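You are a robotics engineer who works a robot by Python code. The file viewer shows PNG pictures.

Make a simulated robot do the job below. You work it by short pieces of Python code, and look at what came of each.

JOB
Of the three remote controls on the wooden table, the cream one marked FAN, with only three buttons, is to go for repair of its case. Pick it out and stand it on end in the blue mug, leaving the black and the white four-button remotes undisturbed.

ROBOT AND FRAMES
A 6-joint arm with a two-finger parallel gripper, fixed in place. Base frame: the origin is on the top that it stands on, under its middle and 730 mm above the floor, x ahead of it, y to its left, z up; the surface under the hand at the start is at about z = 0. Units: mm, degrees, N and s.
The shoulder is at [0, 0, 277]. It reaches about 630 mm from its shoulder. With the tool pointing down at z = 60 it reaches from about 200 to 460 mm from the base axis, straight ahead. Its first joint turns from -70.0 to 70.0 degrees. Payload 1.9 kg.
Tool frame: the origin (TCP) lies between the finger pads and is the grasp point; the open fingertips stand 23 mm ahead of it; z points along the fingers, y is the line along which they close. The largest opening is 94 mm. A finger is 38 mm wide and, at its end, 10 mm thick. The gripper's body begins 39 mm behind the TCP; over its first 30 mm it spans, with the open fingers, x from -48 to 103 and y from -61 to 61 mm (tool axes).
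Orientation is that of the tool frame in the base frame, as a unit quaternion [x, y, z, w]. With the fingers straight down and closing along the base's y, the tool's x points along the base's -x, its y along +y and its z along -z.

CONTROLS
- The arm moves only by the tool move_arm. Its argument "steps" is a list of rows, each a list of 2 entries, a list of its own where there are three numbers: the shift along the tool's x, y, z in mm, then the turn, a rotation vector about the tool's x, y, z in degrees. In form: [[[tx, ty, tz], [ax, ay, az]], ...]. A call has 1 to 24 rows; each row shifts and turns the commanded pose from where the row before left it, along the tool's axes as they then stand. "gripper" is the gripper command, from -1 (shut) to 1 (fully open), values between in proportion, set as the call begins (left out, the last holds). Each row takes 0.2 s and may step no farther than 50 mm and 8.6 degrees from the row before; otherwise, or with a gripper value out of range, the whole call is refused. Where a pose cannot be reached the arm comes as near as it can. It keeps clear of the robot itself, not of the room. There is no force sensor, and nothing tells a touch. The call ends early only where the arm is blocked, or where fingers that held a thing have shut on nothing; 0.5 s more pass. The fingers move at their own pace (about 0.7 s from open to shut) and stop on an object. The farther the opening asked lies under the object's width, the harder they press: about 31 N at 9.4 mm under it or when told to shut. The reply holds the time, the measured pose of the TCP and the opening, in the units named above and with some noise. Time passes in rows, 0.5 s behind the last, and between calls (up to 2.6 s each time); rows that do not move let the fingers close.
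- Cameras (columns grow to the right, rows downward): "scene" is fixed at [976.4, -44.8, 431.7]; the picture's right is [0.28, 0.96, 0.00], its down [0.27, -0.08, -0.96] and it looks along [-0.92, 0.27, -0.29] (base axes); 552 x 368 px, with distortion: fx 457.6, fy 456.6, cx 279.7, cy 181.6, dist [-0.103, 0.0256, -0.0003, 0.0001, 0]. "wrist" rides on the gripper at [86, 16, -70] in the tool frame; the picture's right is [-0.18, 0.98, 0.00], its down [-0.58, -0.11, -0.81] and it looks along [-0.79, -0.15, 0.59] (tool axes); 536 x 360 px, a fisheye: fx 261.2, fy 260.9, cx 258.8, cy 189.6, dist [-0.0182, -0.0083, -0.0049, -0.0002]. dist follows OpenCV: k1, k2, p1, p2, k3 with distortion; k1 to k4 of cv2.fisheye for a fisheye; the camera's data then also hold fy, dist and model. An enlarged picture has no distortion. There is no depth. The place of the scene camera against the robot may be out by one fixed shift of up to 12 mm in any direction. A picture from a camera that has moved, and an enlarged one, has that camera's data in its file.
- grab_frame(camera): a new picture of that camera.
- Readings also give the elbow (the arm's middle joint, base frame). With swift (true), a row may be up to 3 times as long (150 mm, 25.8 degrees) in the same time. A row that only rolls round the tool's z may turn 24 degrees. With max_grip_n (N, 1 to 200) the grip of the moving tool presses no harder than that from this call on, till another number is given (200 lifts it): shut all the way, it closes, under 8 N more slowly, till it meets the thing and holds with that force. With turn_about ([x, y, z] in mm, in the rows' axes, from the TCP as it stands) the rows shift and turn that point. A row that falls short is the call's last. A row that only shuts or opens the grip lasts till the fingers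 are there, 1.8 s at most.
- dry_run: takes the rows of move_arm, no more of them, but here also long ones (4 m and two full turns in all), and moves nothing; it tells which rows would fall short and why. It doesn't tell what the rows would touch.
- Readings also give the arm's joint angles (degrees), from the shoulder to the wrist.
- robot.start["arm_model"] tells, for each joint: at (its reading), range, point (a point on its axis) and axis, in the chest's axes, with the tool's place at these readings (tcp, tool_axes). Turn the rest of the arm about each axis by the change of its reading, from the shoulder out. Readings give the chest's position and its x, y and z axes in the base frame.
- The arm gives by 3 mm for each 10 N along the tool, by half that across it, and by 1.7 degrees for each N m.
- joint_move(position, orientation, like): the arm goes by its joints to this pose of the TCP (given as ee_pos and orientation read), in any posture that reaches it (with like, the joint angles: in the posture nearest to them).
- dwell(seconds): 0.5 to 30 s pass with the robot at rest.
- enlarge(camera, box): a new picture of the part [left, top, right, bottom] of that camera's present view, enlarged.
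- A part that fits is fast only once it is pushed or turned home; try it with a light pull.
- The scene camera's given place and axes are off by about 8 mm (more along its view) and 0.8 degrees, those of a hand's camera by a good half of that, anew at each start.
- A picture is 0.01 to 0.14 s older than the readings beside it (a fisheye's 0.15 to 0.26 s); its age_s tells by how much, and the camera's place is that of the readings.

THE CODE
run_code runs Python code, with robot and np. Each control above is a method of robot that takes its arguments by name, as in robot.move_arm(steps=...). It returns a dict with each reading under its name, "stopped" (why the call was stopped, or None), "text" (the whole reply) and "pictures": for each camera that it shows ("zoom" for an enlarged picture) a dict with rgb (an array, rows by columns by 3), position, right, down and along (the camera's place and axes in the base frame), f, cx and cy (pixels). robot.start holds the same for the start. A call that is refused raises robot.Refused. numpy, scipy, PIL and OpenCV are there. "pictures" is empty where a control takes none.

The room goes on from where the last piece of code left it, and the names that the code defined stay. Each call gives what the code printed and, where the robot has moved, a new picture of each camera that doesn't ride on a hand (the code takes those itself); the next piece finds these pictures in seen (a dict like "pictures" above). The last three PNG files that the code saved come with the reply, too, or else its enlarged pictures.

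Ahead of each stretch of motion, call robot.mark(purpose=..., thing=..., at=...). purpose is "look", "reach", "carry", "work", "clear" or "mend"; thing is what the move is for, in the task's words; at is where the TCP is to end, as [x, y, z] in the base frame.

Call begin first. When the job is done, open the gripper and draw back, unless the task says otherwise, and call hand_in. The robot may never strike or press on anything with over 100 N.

Request:
begin()

```text
The code runs in /workdir/runs/start0.
clock: 0.0
ee_pos: [191.1, 226.6, 346.9]
orientation: [0.0, 1.0, 0.001, -0.001]
finger_gap: 94.1
joint angles: [-49.8, 15.9, 0.0, 81.9, -30.0, 98.6, 19.7]
elbow: [62.3, 72.6, 517.5]
chest position: [-0.0, -0.4, 276.8]
chest axes: [[1.0, 0.0002, 0.0], [-0.0002, 1.0, 0.0], [0.0, 0.0, 1.0]]
at 0 s; pictures: scene
```

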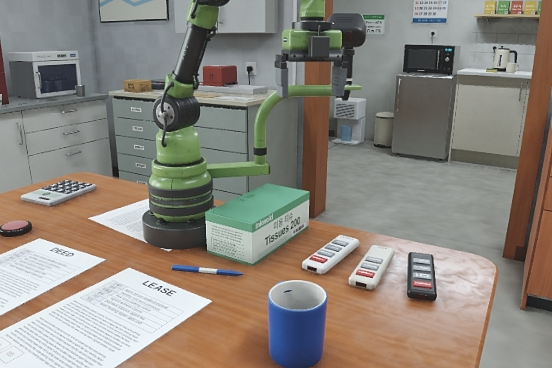

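```python
import pprint
s=robot.start
print({k:v for k,v in s.items() if k not in('pictures',)})
from PIL import Image
def save(p,name,sc=1):
    im=Image.fromarray(np.asarray(p['rgb']).astype('uint8'))
    if sc!=1: im=im.resize((int(im.width*sc),int(im.height*sc)),Image.LANCZOS)
    im.save(name)
def meta(p): return {k:v for k,v in p.items() if k!='rgb'}
print(meta(s['pictures']['scene']))
z1=robot.enlarge(camera='scene',box=[290,215,450,320])['pictures']['zoom']; save(z1,'z1.png'); print(meta(z1),z1['rgb'].shape)
z2=robot.enlarge(camera='scene',box=[230,265,370,368])['pictures']['zoom']; save(z2,'z2.png'); print(meta(z2),z2['rgb'].shape)
w0=robot.grab_frame(camera='wrist'); print(w0['text']); w0=w0['pictures']['wrist']; save(w0,'w0.png',2); print(meta(w0))
```

```text
{'stopped': None, 'text': 'clock: 0.0\nee_pos: [191.1, 226.6, 346.9]\norientation: [0.0, 1.0, 0.001, -0.001]\nfinger_gap: 94.1\njoint angles: [-49.8, 15.9, 0.0, 81.9, -30.0, 98.6, 19.7]\nelbow: [62.3, 72.6, 517.5]\nchest position: [-0.0, -0.4, 276.8]\nchest axes: [[1.0, 0.0002, 0.0], [-0.0002, 1.0, 0.0], [0.0, 0.0, 1.0]]', 'clock': 0.0, 'ee_pos': [191.1, 226.6, 346.9], 'orientation': [0.0, 1.0, 0.001, -0.001], 'finger_gap': 94.1, 'joint angles': [-49.8, 15.9, 0.0, 81.9, -30.0, 98.6, 19.7], 'elbow': [62.3, 72.6, 517.5], 'chest position': [-0.0, -0.4, 276.8], 'chest axes': [[1.0, 0.0002, 0.0], [-0.0002, 1.0, 0.0], [0.0, 0.0, 1.0]], 'arm_model': {'at': [-49.83, 15.93, 0.0, 81.92, -30.03, 98.59, 19.7], 'range': [[-68.0, 68.0], [-84.0, 118.0], [0.0, 0.0], [2.0, 147.0], [-164.0, 164.0], [-164.0, 164.0], [-172.0, 172.0]], 'point': [[0.0, 0.0, -107.0], [0.0, 0.0, 0.0], [13.7, 16.2, 74.3], [60.7, 71.9, 241.1], [104.2, 123.5, 256.3], [192.2, 227.7, 237.5], [192.1, 227.8, 177.5]], 'axis': [[0.0, 0.0, -1.0], [-0.7641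, 0.645, 0.0], [0.0, 0.0, 0.0], [-0.7641, 0.645, 0.0], [0.639, 0.757, -0.1365], [-0.2914, 0.817, -0.4976], [-0.0009, 0.0028, -1.0]], 'slides': [False, False, False, False, False, False, False], 'tcp': [192.0, 228.1, 70.5], 'tool_axes': [[-1.0, 0.001, 0.0009], [0.001, 1.0, 0.0028], [-0.0009, 0.0028, -1.0]]}}
{'position': array([976.4, -44.8, 431.7]), 'right': array([0.2835, 0.959 , 0.    ]), 'down': array([ 0.2748, -0.0812, -0.958 ]), 'along': array([-0.9188,  0.2716, -0.2866]), 'f': 457.6, 'cx': 279.7, 'cy': 181.6, 'fy': 456.6, 'dist': array([-1.03e-01,  2.56e-02, -3.00e-04,  1.00e-04,  0.00e+00]), 'model': 'radial', 'age_s': 0.112}
{'position': array([976.4, -44.8, 431.7]), 'right': array([0.2835, 0.959 , 0.    ]), 'down': array([ 0.2748, -0.0812, -0.958 ]), 'along': array([-0.9188,  0.2716, -0.2866]), 'f': 1540.0, 'cx': -34.9, 'cy': -109.4, 'age_s': 0.112} (372, 552, 3)
{'position': array([976.4, -44.8, 431.7]), 'right': array([0.2835, 0.959 , 0.    ]), 'down': array([ 0.2748, -0.0812, -0.958 ]), 'along': array([-0.9188,  0.2716, -0.2866]), 'f': 1592.1, 'cx': 203.5, 'cy': -292.1, 'age_s': 0.112} (372, 552, 3)
taken
{'position': array([106. , 244.7, 417.7]), 'right': array([0.1853, 0.9826, 0.0026]), 'down': array([ 0.5823, -0.112 ,  0.8052]), 'along': array([ 0.7916, -0.1477, -0.593 ]), 'f': 261.2, 'cx': 258.8, 'cy': 189.6, 'fy': 260.9, 'dist': array([-0.0182, -0.0083, -0.0049, -0.0002]), 'model': 'fisheye', 'age_s': 0.181}
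at 0 s; pictures: z1.png, z2.png, w0.png
```

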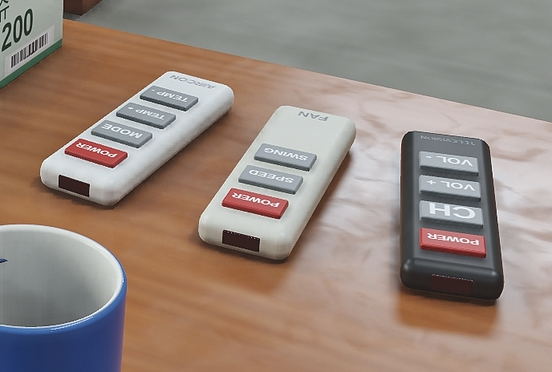

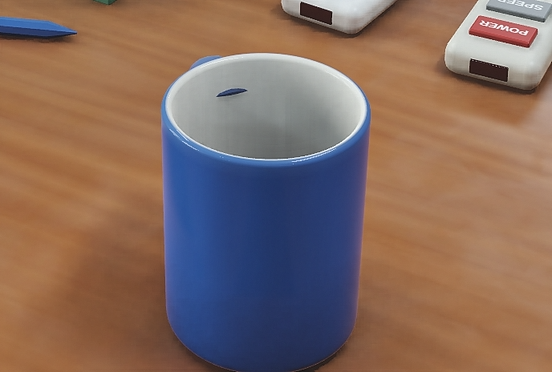

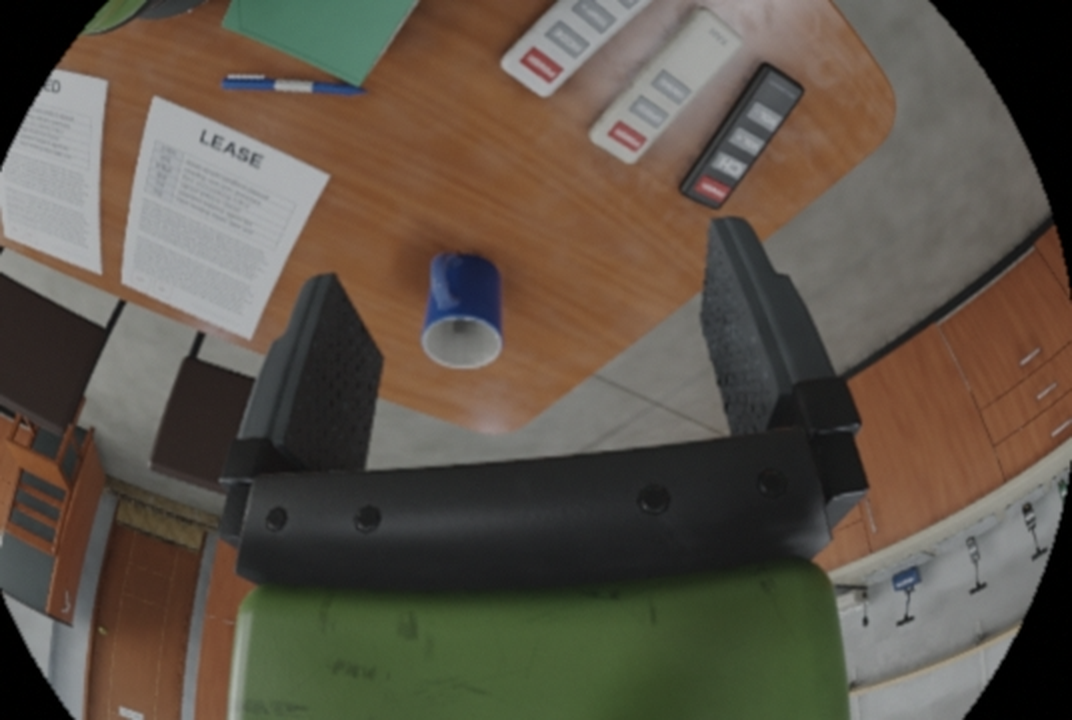

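```python
z3=robot.enlarge(camera='scene',box=[326,235,418,296])['pictures']['zoom']; save(z3,'z3.png',2); print(meta(z3),z3['rgb'].shape)
z4=robot.enlarge(camera='wrist',box=[260,0,410,110])['pictures']['zoom']; save(z4,'z4.png',2); print(meta(z4),z4['rgb'].shape)
z5=robot.enlarge(camera='wrist',box=[180,118,285,192])['pictures']['zoom']; save(z5,'z5.png',2); print(meta(z5),z5['rgb'].shape)
```

```text
{'position': array([976.4, -44.8, 431.7]), 'right': array([0.2835, 0.959 , 0.    ]), 'down': array([ 0.2748, -0.0812, -0.958 ]), 'along': array([-0.9188,  0.2716, -0.2866]), 'f': 2685.1, 'cx': -272.6, 'cy': -313.4, 'age_s': 0.112} (372, 552, 3)
{'position': array([106. , 244.7, 417.7]), 'right': array([0.1853, 0.9826, 0.0026]), 'down': array([ 0.5823, -0.112 ,  0.8052]), 'along': array([ 0.7916, -0.1477, -0.593 ]), 'f': 611.6, 'cx': -3.0, 'cy': 702.6, 'age_s': 0.181} (536, 536, 3)
{'position': array([106. , 244.7, 417.7]), 'right': array([0.1853, 0.9826, 0.0026]), 'down': array([ 0.5823, -0.112 ,  0.8052]), 'along': array([ 0.7916, -0.1477, -0.593 ]), 'f': 1263.4, 'cx': 404.9, 'cy': 446.3, 'age_s': 0.181} (536, 536, 3)
at 0 s; pictures: z3.png, z4.png, z5.png
```

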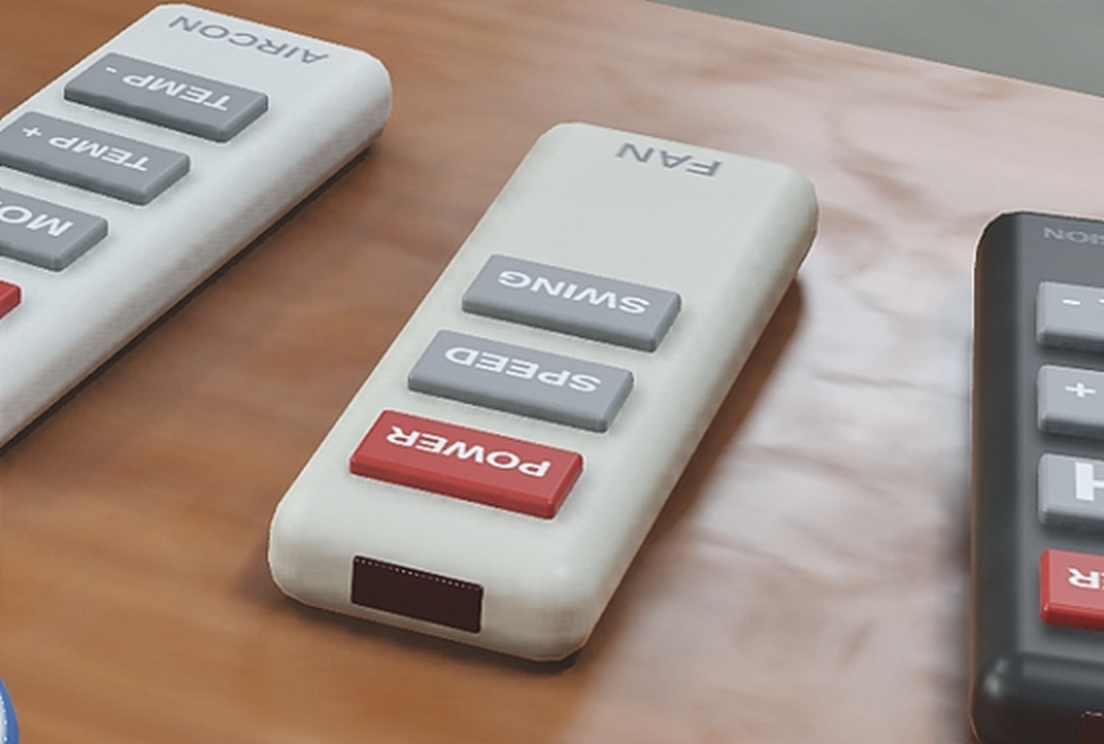

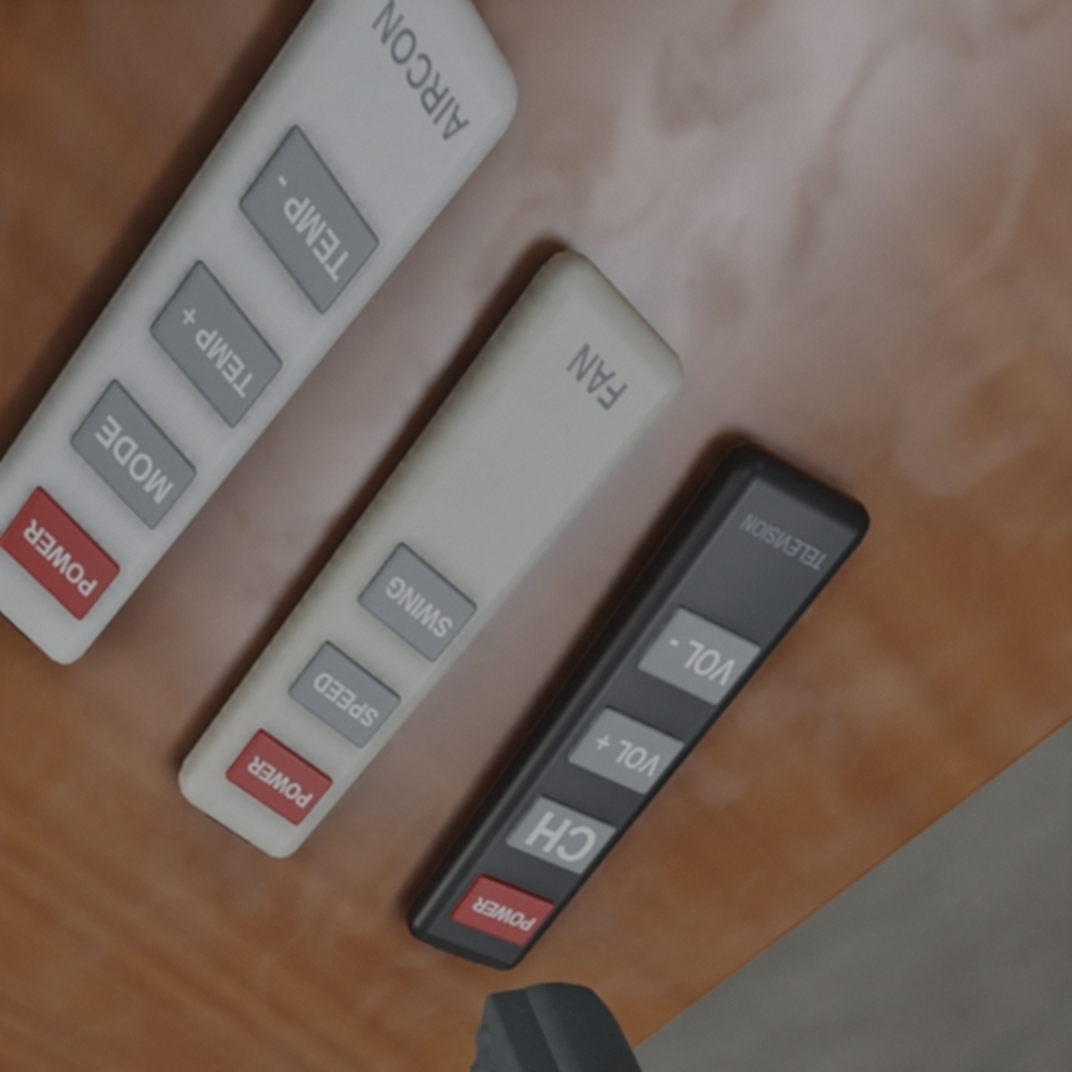

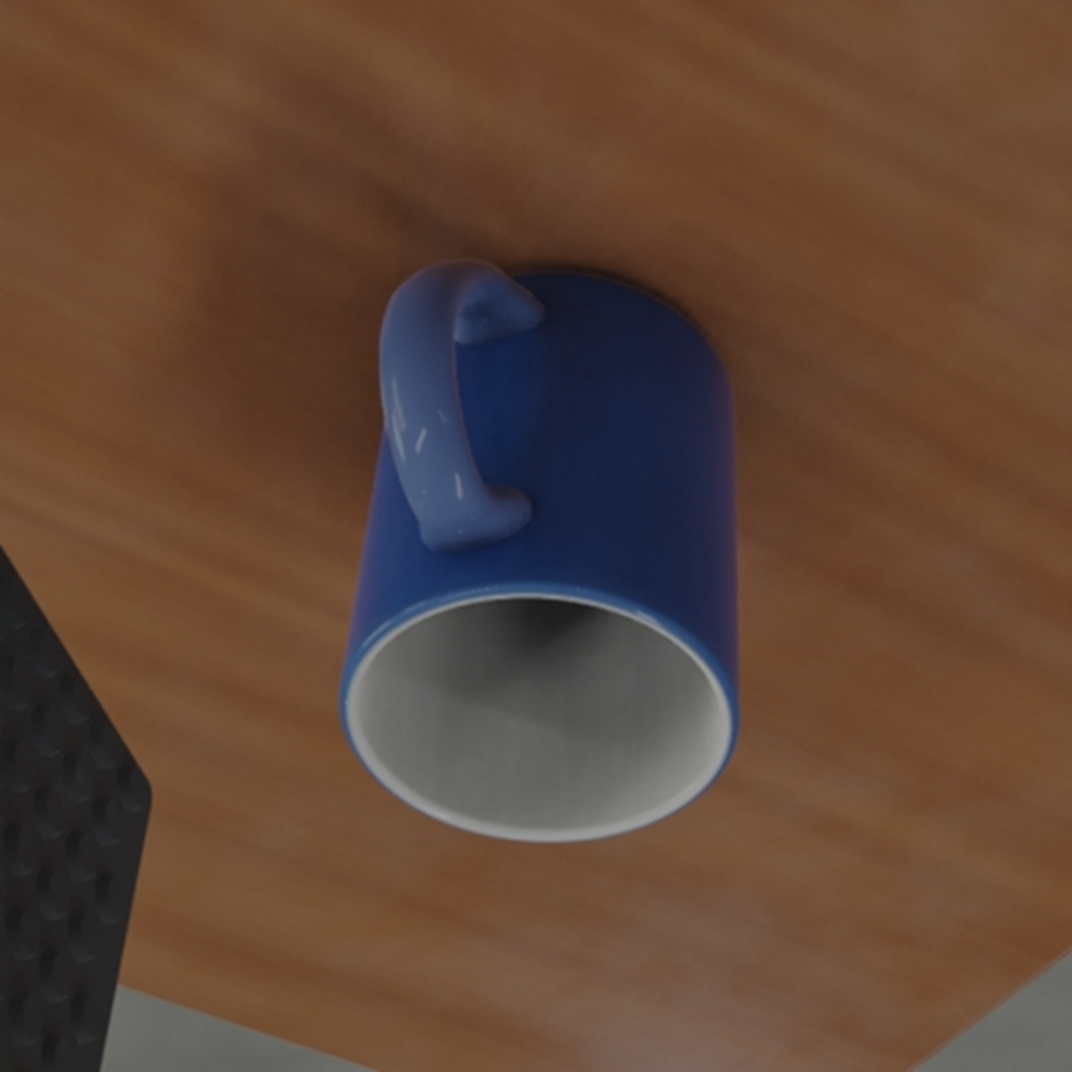

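```python
import cv2
from scipy.spatial.transform import Rotation as R, Slerp
from scipy.optimize import least_squares
def ray(p,u,v,sc=1):
    u=(u+0.5)/sc-0.5; v=(v+0.5)/sc-0.5
    if 'dist' in p:
        K=np.array([[p['f'],0,p['cx']],[0,p['fy'],p['cy']],[0,0,1.]])
        pt=np.array([[[u,v]]],float)
        x,y=(cv2.fisheye.undistortPoints(pt,K,np.array(p['dist'])) if p['model']=='fisheye' else cv2.undistortPoints(pt,K,np.array(p['dist'])))[0,0]
    else:
        x=(u-p['cx'])/p['f']; y=(v-p['cy'])/p['f']
    d=x*np.array(p['right'])+y*np.array(p['down'])+np.array(p['along'])
    return np.array(p['position'],float),d/np.linalg.norm(d)
def onz(p,u,v,z,sc=1):
    o,d=ray(p,u,v,sc); return o+d*(z-o[2])/d[2]
def tri(*rs):
    A=np.zeros((3,3));b=np.zeros(3)
    for o,d in rs:
        M=np.eye(3)-np.outer(d,d);A+=M;b+=M@o
    x=np.linalg.solve(A,b)
    return x,[np.linalg.norm(np.cross(x-o,d)) for o,d in rs]
def proj(p,X,sc=1):
    X=np.atleast_2d(X)-np.array(p['position'])
    c=np.stack([X@np.array(p['right']),X@np.array(p['down']),X@np.array(p['along'])],1)
    if 'dist' in p:
        K=np.array([[p['f'],0,p['cx']],[0,p['fy'],p['cy']],[0,0,1.]])
        if p['model']=='fisheye': uv=cv2.fisheye.projectPoints(c[None],np.zeros(3),np.zeros(3),K,np.array(p['dist']))[0].reshape(-1,2)
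        else: uv=cv2.projectPoints(c,np.zeros(3),np.zeros(3),K,np.array(p['dist']))[0].reshape(-1,2)
    else: uv=c[:,:2]/c[:,2:]*p['f']+[p['cx'],p['cy']]
    return (uv+0.5)*sc-0.5
np.set_printoptions(precision=1,suppress=True)
pairs=[((385,411),(263,731)),((583,453),(332,781)),((553,504),(300,824)),((350,457),(227,774)),
((493,255),(402,544)),((682,293),(476,603)),((655,335),(435,660)),((463,294),(360,598)),((668,159),(598,376)),
((105,53),(298,126)),((268,94),(379,243)),((228,127),(326,312)),((65,86),(241,205))]
for a,b in pairs:
    x,e=tri(ray(z3,*a,2),ray(z4,*b,2)); print(x,np.array(e),onz(z3,*a,22,2),onz(z4,*b,22,2))
print('mug rim')
for pt in [(341,706),(540,582),(739,720),(545,843)]:
    print([onz(z5,*pt,z,2) for z in (90,100,110)])
for pt in [(162,105),(265,52),(371,108),(268,166)]:
    print([onz(z2,*pt,z) for z in (90,100,110)])
print('mug base')
for pt in [(560,270),(640,285),(700,330)]: print(onz(z5,*pt,0,2))
for pt in [(170,335),(205,368),(320,368),(352,338)]: print(onz(z2,*pt,0))
```

```text
[296.3 298.9  38.3] [7.1 7.1] [267.  321.7  22. ] [301.1 294.2  22. ]
[316.7 321.   37.4] [8.3 8.3] [288.9 345.7  22. ] [321.  315.9  22. ]
[328.7 310.7  36.9] [7.4 7.4] [302.6 333.3  22. ] [333.6 306.   22. ]
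[307.3 287.8  37.9] [7.1 7.1] [279.6 309.5  22. ] [312.5 282.7  22. ]
[254.4 337.3  39.1] [8.5 8.5] [220.4 364.7  22. ] [257.2 332.9  22. ]
[274.1 360.1  37.6] [9.5 9.5] [242.6 388.7  22. ] [276.4 355.1  22. ]
[286.6 349.3  38.1] [8.6 8.6] [255.3 376.7  22. ] [289.9 345.   22. ]
[265.4 326.6  39. ] [8.2 8.2] [232.5 353.   22. ] [268.8 322.1  22. ]
[227.6 383.3  37.4] [9.3 9.3] [194.2 412.5  22. ] [228.4 379.2  22. ]
[168.  306.9  43.5] [6.8 6.8] [122.7 334.3  22. ] [169.  303.5  22. ]
[190.9 326.5  42.4] [8.1 8.1] [148.3 355.8  22. ] [192.4 322.7  22. ]
[200.8 314.7  42.2] [7.8 7.8] [159.4 342.7  22. ] [202.8 310.7  22. ]
[178.2 294.8  43.2] [7. 7.] [134.4 321.4  22. ] [179.6 290.6  22. ]
mug rim
[array([464.3,  83.2,  90. ]), array([453.4,  88.1, 100. ]), array([442.4,  93. , 110. ])]
[array([437.3, 131.6,  90. ]), array([427.2, 135. , 100. ]), array([417.1, 138.5, 110. ])]
[array([483.4, 159.9,  90. ]), array([471.9, 162.5, 100. ]), array([460.3, 165.1, 110. ])]
[array([515.1, 111. ,  90. ]), array([502.6, 115. , 100. ]), array([490.1, 119.1, 110. ])]
[array([418.8, 102.4,  90. ]), array([435.1,  98.1, 100. ]), array([451.4,  93.8, 110. ])]
[array([389.1, 156.7,  90. ]), array([406.3, 150.8, 100. ]), array([423.5, 144.9, 110. ])]
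[array([445.1, 183.3,  90. ]), array([460.7, 176.7, 100. ]), array([476.2, 170. , 110. ])]
[array([473. , 129.7,  90. ]), array([487.8, 124.6, 100. ]), array([502.5, 119.5, 110. ])]
mug base
[438.2 130.    0. ]
[445.2 145.5   0. ]
[459.5 155.1   0. ]
[445.5  97.9  -0. ]
[468.4 106.    0. ]
[481.4 149.7   0. ]
[468.3 168.5  -0. ]
at 0 s; pictures: none, as the robot has not moved
```

```python
z6=robot.enlarge(camera='scene',box=[250,0,400,105])['pictures']['zoom']; save(z6,'z6.png',2); print(meta(z6),z6['rgb'].shape)
z7=robot.enlarge(camera='scene',box=[120,150,320,283])['pictures']['zoom']; save(z7,'z7.png',2); print(meta(z7),z7['rgb'].shape)
z8=robot.enlarge(camera='wrist',box=[50,10,200,180])['pictures']['zoom']; save(z8,'z8.png',2); print(meta(z8),z8['rgb'].shape)
```

```text
{'position': array([976.4, -44.8, 431.7]), 'right': array([0.3, 1. , 0. ]), 'down': array([ 0.3, -0.1, -1. ]), 'along': array([-0.9,  0.3, -0.3]), 'f': 1559.5, 'cx': 117.7, 'cy': 634.6, 'age_s': 0.112} (372, 552, 3)
{'position': array([976.4, -44.8, 431.7]), 'right': array([0.3, 1. , 0. ]), 'down': array([ 0.3, -0.1, -1. ]), 'along': array([-0.9,  0.3, -0.3]), 'f': 1243.4, 'cx': 441.7, 'cy': 89.0, 'age_s': 0.112} (372, 552, 3)
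{'position': array([106. , 244.7, 417.7]), 'right': array([0.2, 1. , 0. ]), 'down': array([ 0.6, -0.1,  0.8]), 'along': array([ 0.8, -0.1, -0.6]), 'f': 421.6, 'cx': 632.5, 'cy': 548.2, 'age_s': 0.181} (536, 536, 3)
at 0 s; pictures: z6.png, z7.png, z8.png
```

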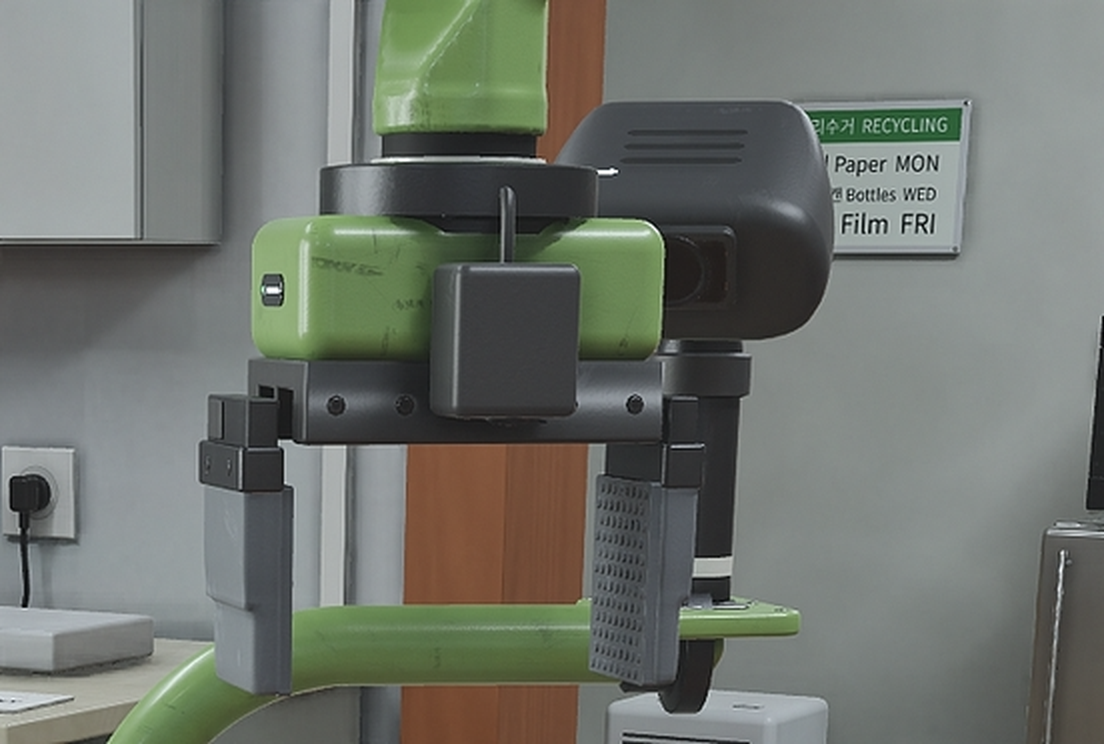

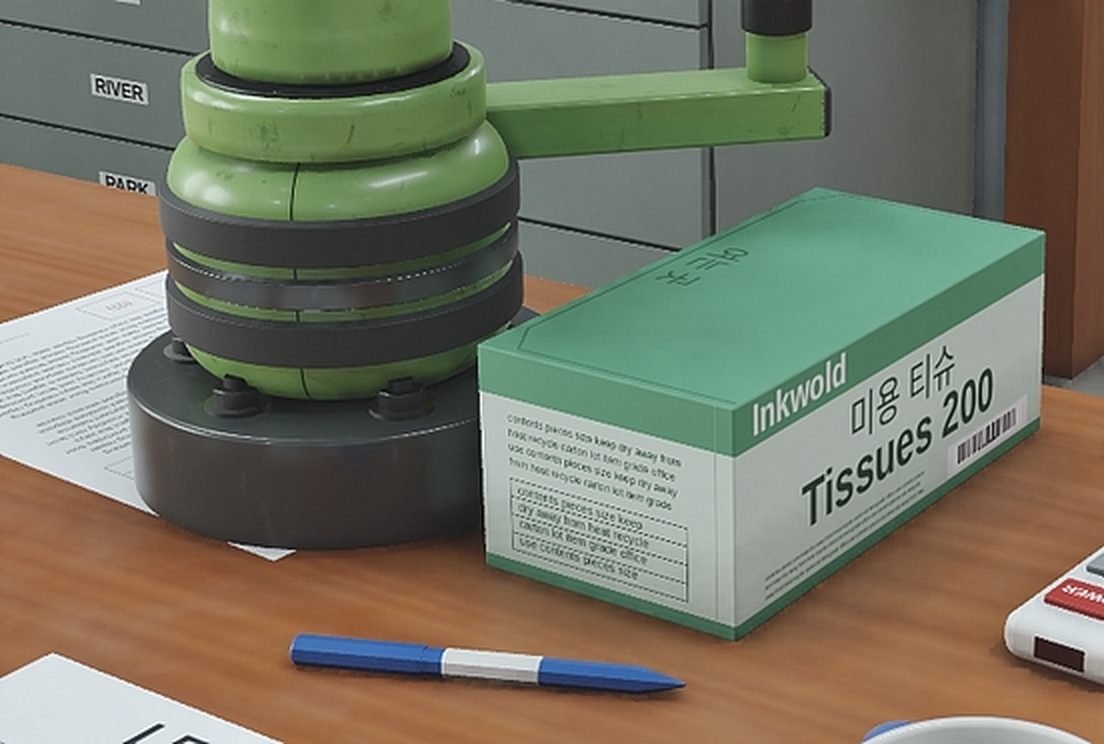

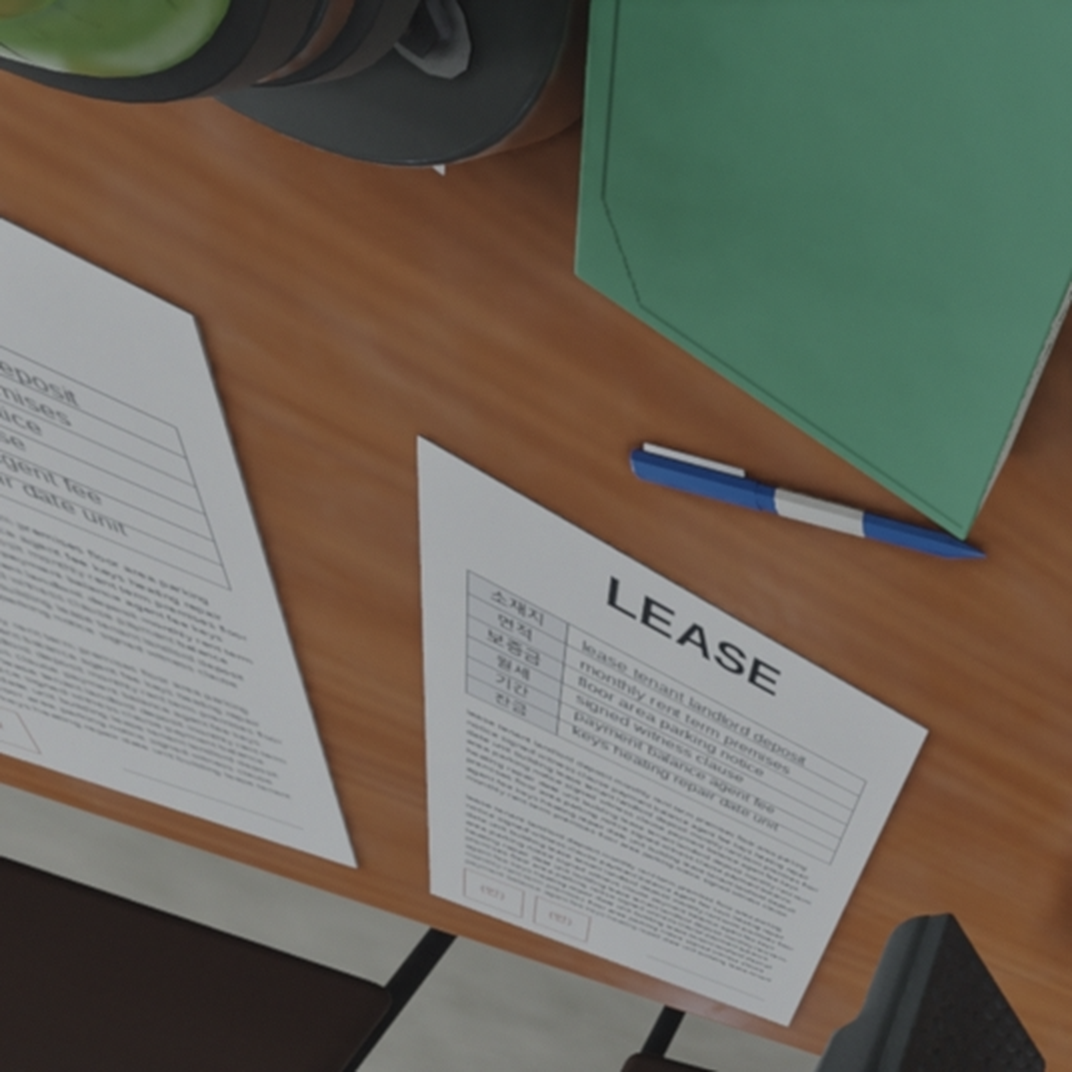

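```python
z9=robot.enlarge(camera='scene',box=[30,228,230,361])['pictures']['zoom']; save(z9,'z9.png',2)
z10=robot.enlarge(camera='wrist',box=[100,120,220,240])['pictures']['zoom']; save(z10,'z10.png',2)
z11=robot.enlarge(camera='wrist',box=[320,95,440,215])['pictures']['zoom']; save(z11,'z11.png',2)
p0=np.array(s['ee_pos']);R0=R.from_quat(s['orientation'])
for sx in (1,-1):
  for sy in (1,-1):
    X=p0+R0.apply([19*sx,47*sy,23]); print(sx,sy,proj(z6,X,2),proj(z10,X,2),proj(z11,X,2))
```

```text
1 1 [[517.6 746.2]] [[2076.6  -99.9]] [[243.2 195.3]]
1 -1 [[187.9 759.4]] [[530. 150.]] [[-1098.4   412.1]]
-1 1 [[570.5 763.9]] [[2010.9  369.4]] [[186.2 602.4]]
-1 -1 [[228.  778.3]] [[786.1 523.9]] [[-876.2  736.4]]
at 0 s; pictures: z9.png, z10.png, z11.png
```

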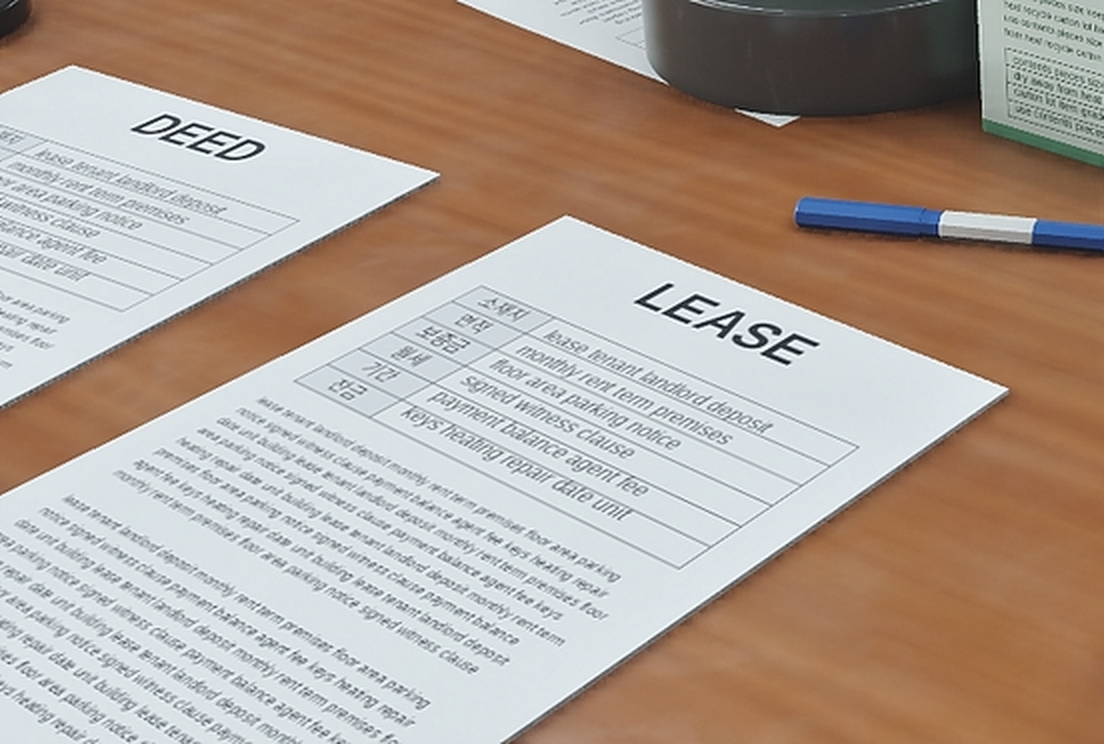

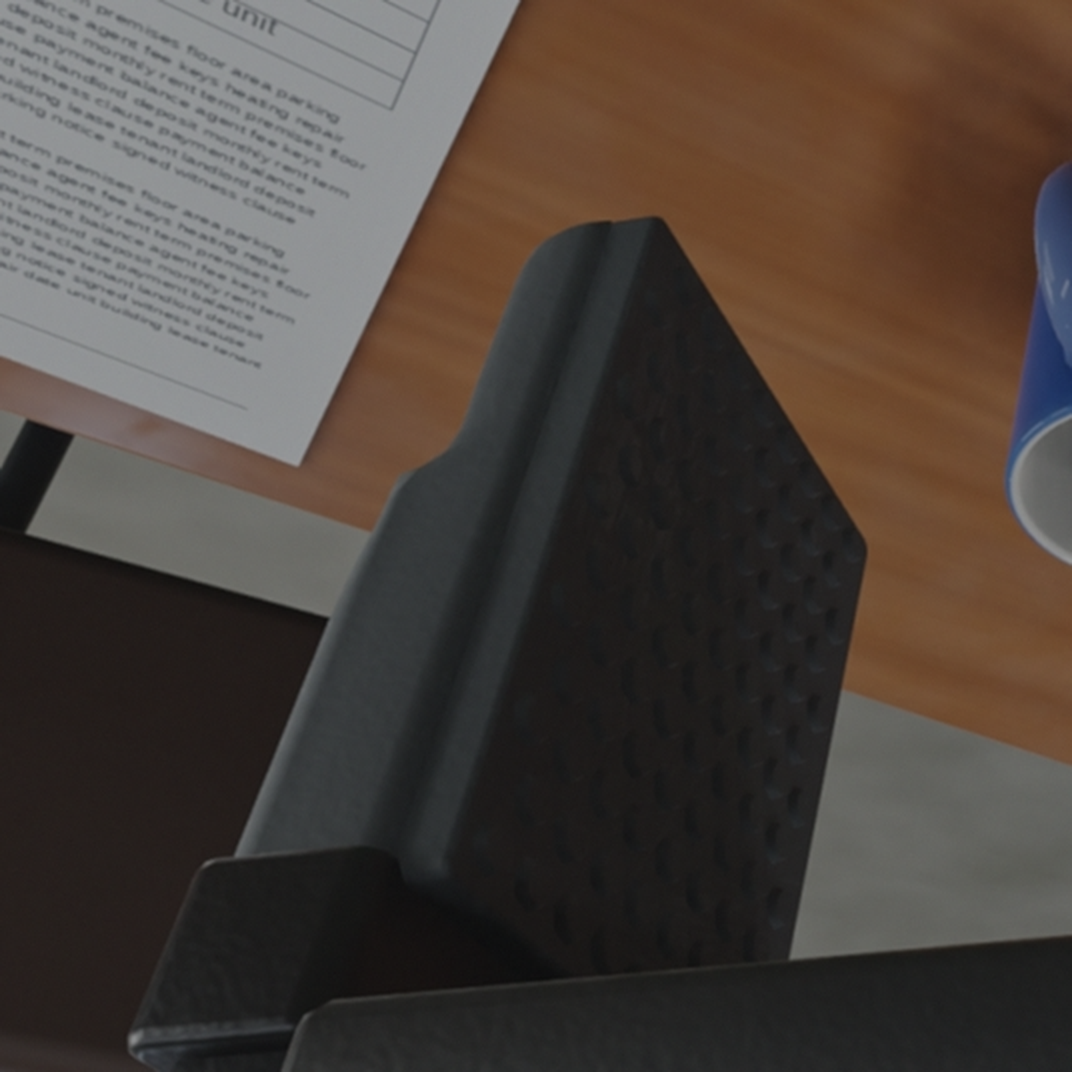

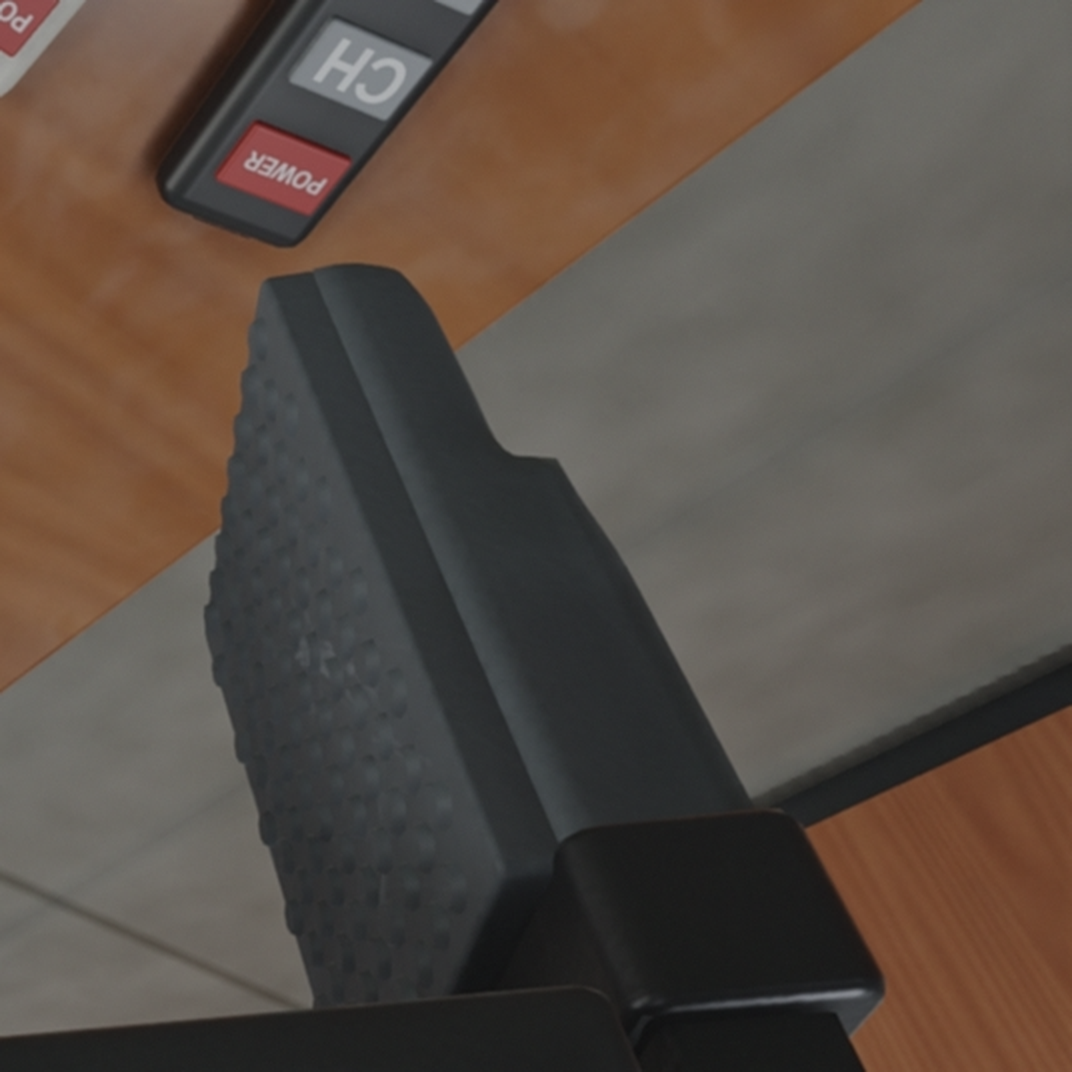

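```python
np.set_printoptions(precision=2,suppress=True)
for p in (w0,z4,z5,z8,z10,z11): p['cam']='w'
for p in (z1,z2,z3,z6,z7,z9,s['pictures']['scene']): p['cam']='s'
def corr(p,c):
    k=c[:6] if p['cam']=='s' else c[6:12]
    M=np.stack([p['right'],p['down'],p['along']],1)
    q=dict(p); q['position']=np.array(p['position'])+M@k[:3]
    M2=M@R.from_rotvec(np.radians(k[3:])).as_matrix()
    q['right'],q['down'],q['along']=M2.T
    return q
PT=[]  # (obs list, z prior)
for a,b in pairs: PT.append(([(z3,a,2),(z4,b,2)],None))
for a,b in [((567,215),(418,435)),((1009,388),(928,732)),((440,175),(193,315)),((483,286),(468,571)),((859,446),(866,781)),((681,568),(831,863)),((294,381),(467,691)),((299,219),(177,428)),((779,126),(444,175))]:
    PT.append(([(z9,a,2),(z8,b,2)],0.8))
for a,b in [((478,345),(575,273)),((733,408),(964,541)),((686,684),(986,555))]:
    PT.append(([(z7,a,2),(z8,b,2)],None))
FING=[(z10,(661,215),1,-1),(z10,(868,545),-1,-1),(z11,(265,279),1,1),(z11,(209,620),-1,1),(z6,(644,685),-1,1),(z6,(591,670),1,1),(z6,(291,695),-1,-1)]
def angres(p,uv,sc,X):
    o,d=ray(p,*uv,sc); e=(X-o)/np.linalg.norm(X-o); return np.degrees(e-d)
KNOWN=[]
def res(x):
    c=x[:12]; hw,tz,hg=x[12:15]; P=x[15:].reshape(-1,3); r=[]
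    r+=list(c[:3]/[8,8,11])+list(c[3:6]/0.6)+list(c[6:9]/[3,3,4])+list(c[9:12]/0.35)+[(hw-18)/2,(tz-23)/0.7,(hg-47)/0.5]
    for (ob,zp),X in zip(PT,P):
        for p,uv,sc in ob: r+=list(angres(corr(p,c),uv,sc,X)/(0.04 if p['cam']=='s' else 0.1))
        if zp is not None: r.append((X[2]-zp)/0.7)
    for p,uv,sx,sy in FING:
        r+=list(angres(corr(p,c),uv,2,p0+R0.apply([hw*sx,hg*sy,tz]))/(0.07 if p['cam']=='s' else 0.3))
    for p,uv,sc,X,sig in KNOWN: r+=list(angres(corr(p,c),uv,sc,X)/sig)
    for uv in [(339.5,190),(333.5,75)]:
        o,d=ray(corr(z7,c),*uv,2); r.append((o[0]*d[1]-o[1]*d[0])/np.hypot(d[0],d[1])/1.0)
    return np.array(r)
def BA():
    x0=np.r_[np.zeros(12),18,23,47,np.concatenate([tri(*[ray(p,*uv,sc) for p,uv,sc in ob])[0] for ob,_ in PT])]
    return least_squares(res,x0,loss='soft_l1',f_scale=2)
so=BA(); C=so.x[:12]; print(so.cost,C,so.x[12:15]); print(so.x[15:].reshape(-1,3))
cov=np.linalg.inv(so.jac.T@so.jac); print(np.sqrt(np.diag(cov))[:21]); print(so.fun[-23:])
```

```text
13.302061582605619 [-10.04  14.78   6.74  -0.43  -0.38  -0.75  -5.09  -1.03  -9.5    0.24
   0.07   0.26] [18.05 23.37 47.54]
[[ 293.87  293.03   19.87]
 [ 314.42  315.75   20.14]
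 [ 326.91  304.85   19.81]
 [ 305.57  281.56   19.64]
 [ 249.62  332.95   20.09]
 [ 269.56  356.25   19.81]
 [ 282.65  344.94   20.44]
 [ 261.3   321.86   20.16]
 [ 220.91  380.42   18.5 ]
 [ 159.54  302.41   20.38]
 [ 183.52  322.49   20.68]
 [ 194.12  310.24   20.62]
 [ 170.54  289.77   20.24]
 [ 145.52 -114.43    0.92]
 [ 301.98   24.11    1.19]
 [  99.92 -161.11    0.69]
 [ 191.42 -140.46    1.01]
 [ 322.15  -24.22    1.03]
 [ 369.38  -76.89    0.63]
 [ 238.2  -194.05    0.62]
 [ 125.14 -206.85    1.1 ]
 [  88.02  -36.83    0.4 ]
 [ 112.56   39.85   88.5 ]
 [ 196.44  116.81   89.16]
 [ 228.9    92.43    4.1 ]]
[3.8  3.52 2.83 0.24 0.24 0.18 0.76 0.93 1.27 0.25 0.25 0.13 0.5  0.69
 0.39 1.73 1.12 1.2  1.79 1.18 1.25]
[ 0.33  0.01  0.25 -0.18  0.01 -0.2  -0.35 -0.26 -0.36  0.12 -0.05  0.12
 -0.29 -0.62  0.2  -0.21 -0.44  0.28  0.07  0.44  0.56 -0.35 -0.17]
at 0 s; pictures: none, as the robot has not moved
```

```python
def rect(p,org,ex,ey,xr,yr,k=4):
    xs=np.arange(xr[0],xr[1],1/k);ys=np.arange(yr[0],yr[1],1/k)
    G=np.array(org)+xs[None,:,None]*np.array(ex)+ys[:,None,None]*np.array(ey)
    uv=proj(p,G.reshape(-1,3)).reshape(len(ys),len(xs),2).astype('float32')
    im=cv2.remap(np.asarray(p['rgb']).astype('uint8'),uv[...,0],uv[...,1],cv2.INTER_CUBIC)
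    ov=im.copy()
    for x in range(int(np.ceil(xr[0]/10))*10,xr[1],10):
        cv2.line(ov,(int((x-xr[0])*k),0),(int((x-xr[0])*k),im.shape[0]),(0,255,255),1)
        if x%20==0: cv2.putText(im,str(x),(int((x-xr[0])*k),12),0,0.4,(255,255,0))
    for y in range(int(np.ceil(yr[0]/10))*10,yr[1],10):
        cv2.line(ov,(0,int((y-yr[0])*k)),(im.shape[1],int((y-yr[0])*k)),(0,255,255),1)
        if y%20==0: cv2.putText(im,str(y),(0,int((y-yr[0])*k)),0,0.4,(255,255,0))
    return cv2.addWeighted(im,0.8,ov,0.2,0)
P=so.x[15:].reshape(-1,3)
pw=P[:4].mean(0); sw=P[4:8].mean(0); a=(P[8]-pw); a[2]=0; a/=np.linalg.norm(a); print(pw,sw,a,np.degrees(np.arctan2(a[1],a[0])),np.degrees(np.arctan2(*(sw-pw)[1::-1])))
b=np.cross(a,[0,0,1.])
org=np.r_[pw[:2],9]
Image.fromarray(rect(corr(z4,C),org,a,b,(-60,170),(-130,130))).save('r1.png')
org[2]=18
Image.fromarray(rect(corr(z1,C),org,a,b,(-60,170),(-130,130))).save('r2.png')
# mug: white/blue boundary
ms=[(166,104),(180,80),(215,60),(266,54),(320,62),(355,83),(367,108),(350,137),(310,155),(268,159),(220,152),(182,132)]
mw=[(346,706),(375,645),(440,608),(535,593),(630,615),(700,665),(732,730),(700,790),(630,829),(545,841),(450,822),(380,774)]
def mres(x):
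    return [np.linalg.norm(onz(corr(z2,C),*u,x[2])[:2]-x[:2])-x[3] for u in ms]+[np.linalg.norm(onz(corr(z5,C),*u,x[2],2)[:2]-x[:2])-x[3] for u in mw]
m=least_squares(mres,[460,130,100,38]); print(m.x,m.fun)
for pt in [(560,271),(640,287),(700,332)]: X=onz(corr(z5,C),*pt,2,2); print(X,np.linalg.norm(X[:2]-m.x[:2]))
for pt in [(170,335),(205,366),(320,366),(352,338)]: X=onz(corr(z2,C),*pt,2); print(X,np.linalg.norm(X[:2]-m.x[:2]))
print('handle',onz(corr(z5,C),420,420,75,2),onz(corr(z5,C),475,520,80,2))
im=np.array(Image.open('z5.png')); t=np.linspace(0,2*np.pi,80)
for uv in proj(corr(z5,C),np.c_[m.x[0]+m.x[3]*np.cos(t),m.x[1]+m.x[3]*np.sin(t),t*0+m.x[2]],2): cv2.circle(im,tuple(int(v) for v in uv),1,(255,0,0),-1)
Image.fromarray(im).save('r3.png')
```

```text
[310.19 298.8   19.87] [265.78 339.    20.12] [-0.74  0.67  0.  ] 137.56513216013977 137.8468444772217
[465.13 118.7   94.54  37.74] [ 0.43 -0.8  -0.27 -0.47  0.82  0.54  0.3  -0.25 -0.11 -0.14  0.2   0.13
  0.6   0.31 -0.13  0.31 -0.31 -0.85  0.47 -0.25 -0.33  0.13  0.15 -0.46]
[428.63 127.77   2.  ] 37.61432878773376
[435.98 143.18   2.  ] 38.06355835137797
[450.37 152.87   2.  ] 37.224126477345656
[470.61  79.78   2.  ] 39.3007222217782
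[490.92  88.09   2.  ] 40.02470238295249
[502.27 130.     2.  ] 38.81676308726962
[490.67 147.34   2.  ] 38.37070884315626
handle [399.46 113.08  75.  ] [421.42 117.3   80.  ]
at 0 s; pictures: r1.png, r2.png, r3.png
```

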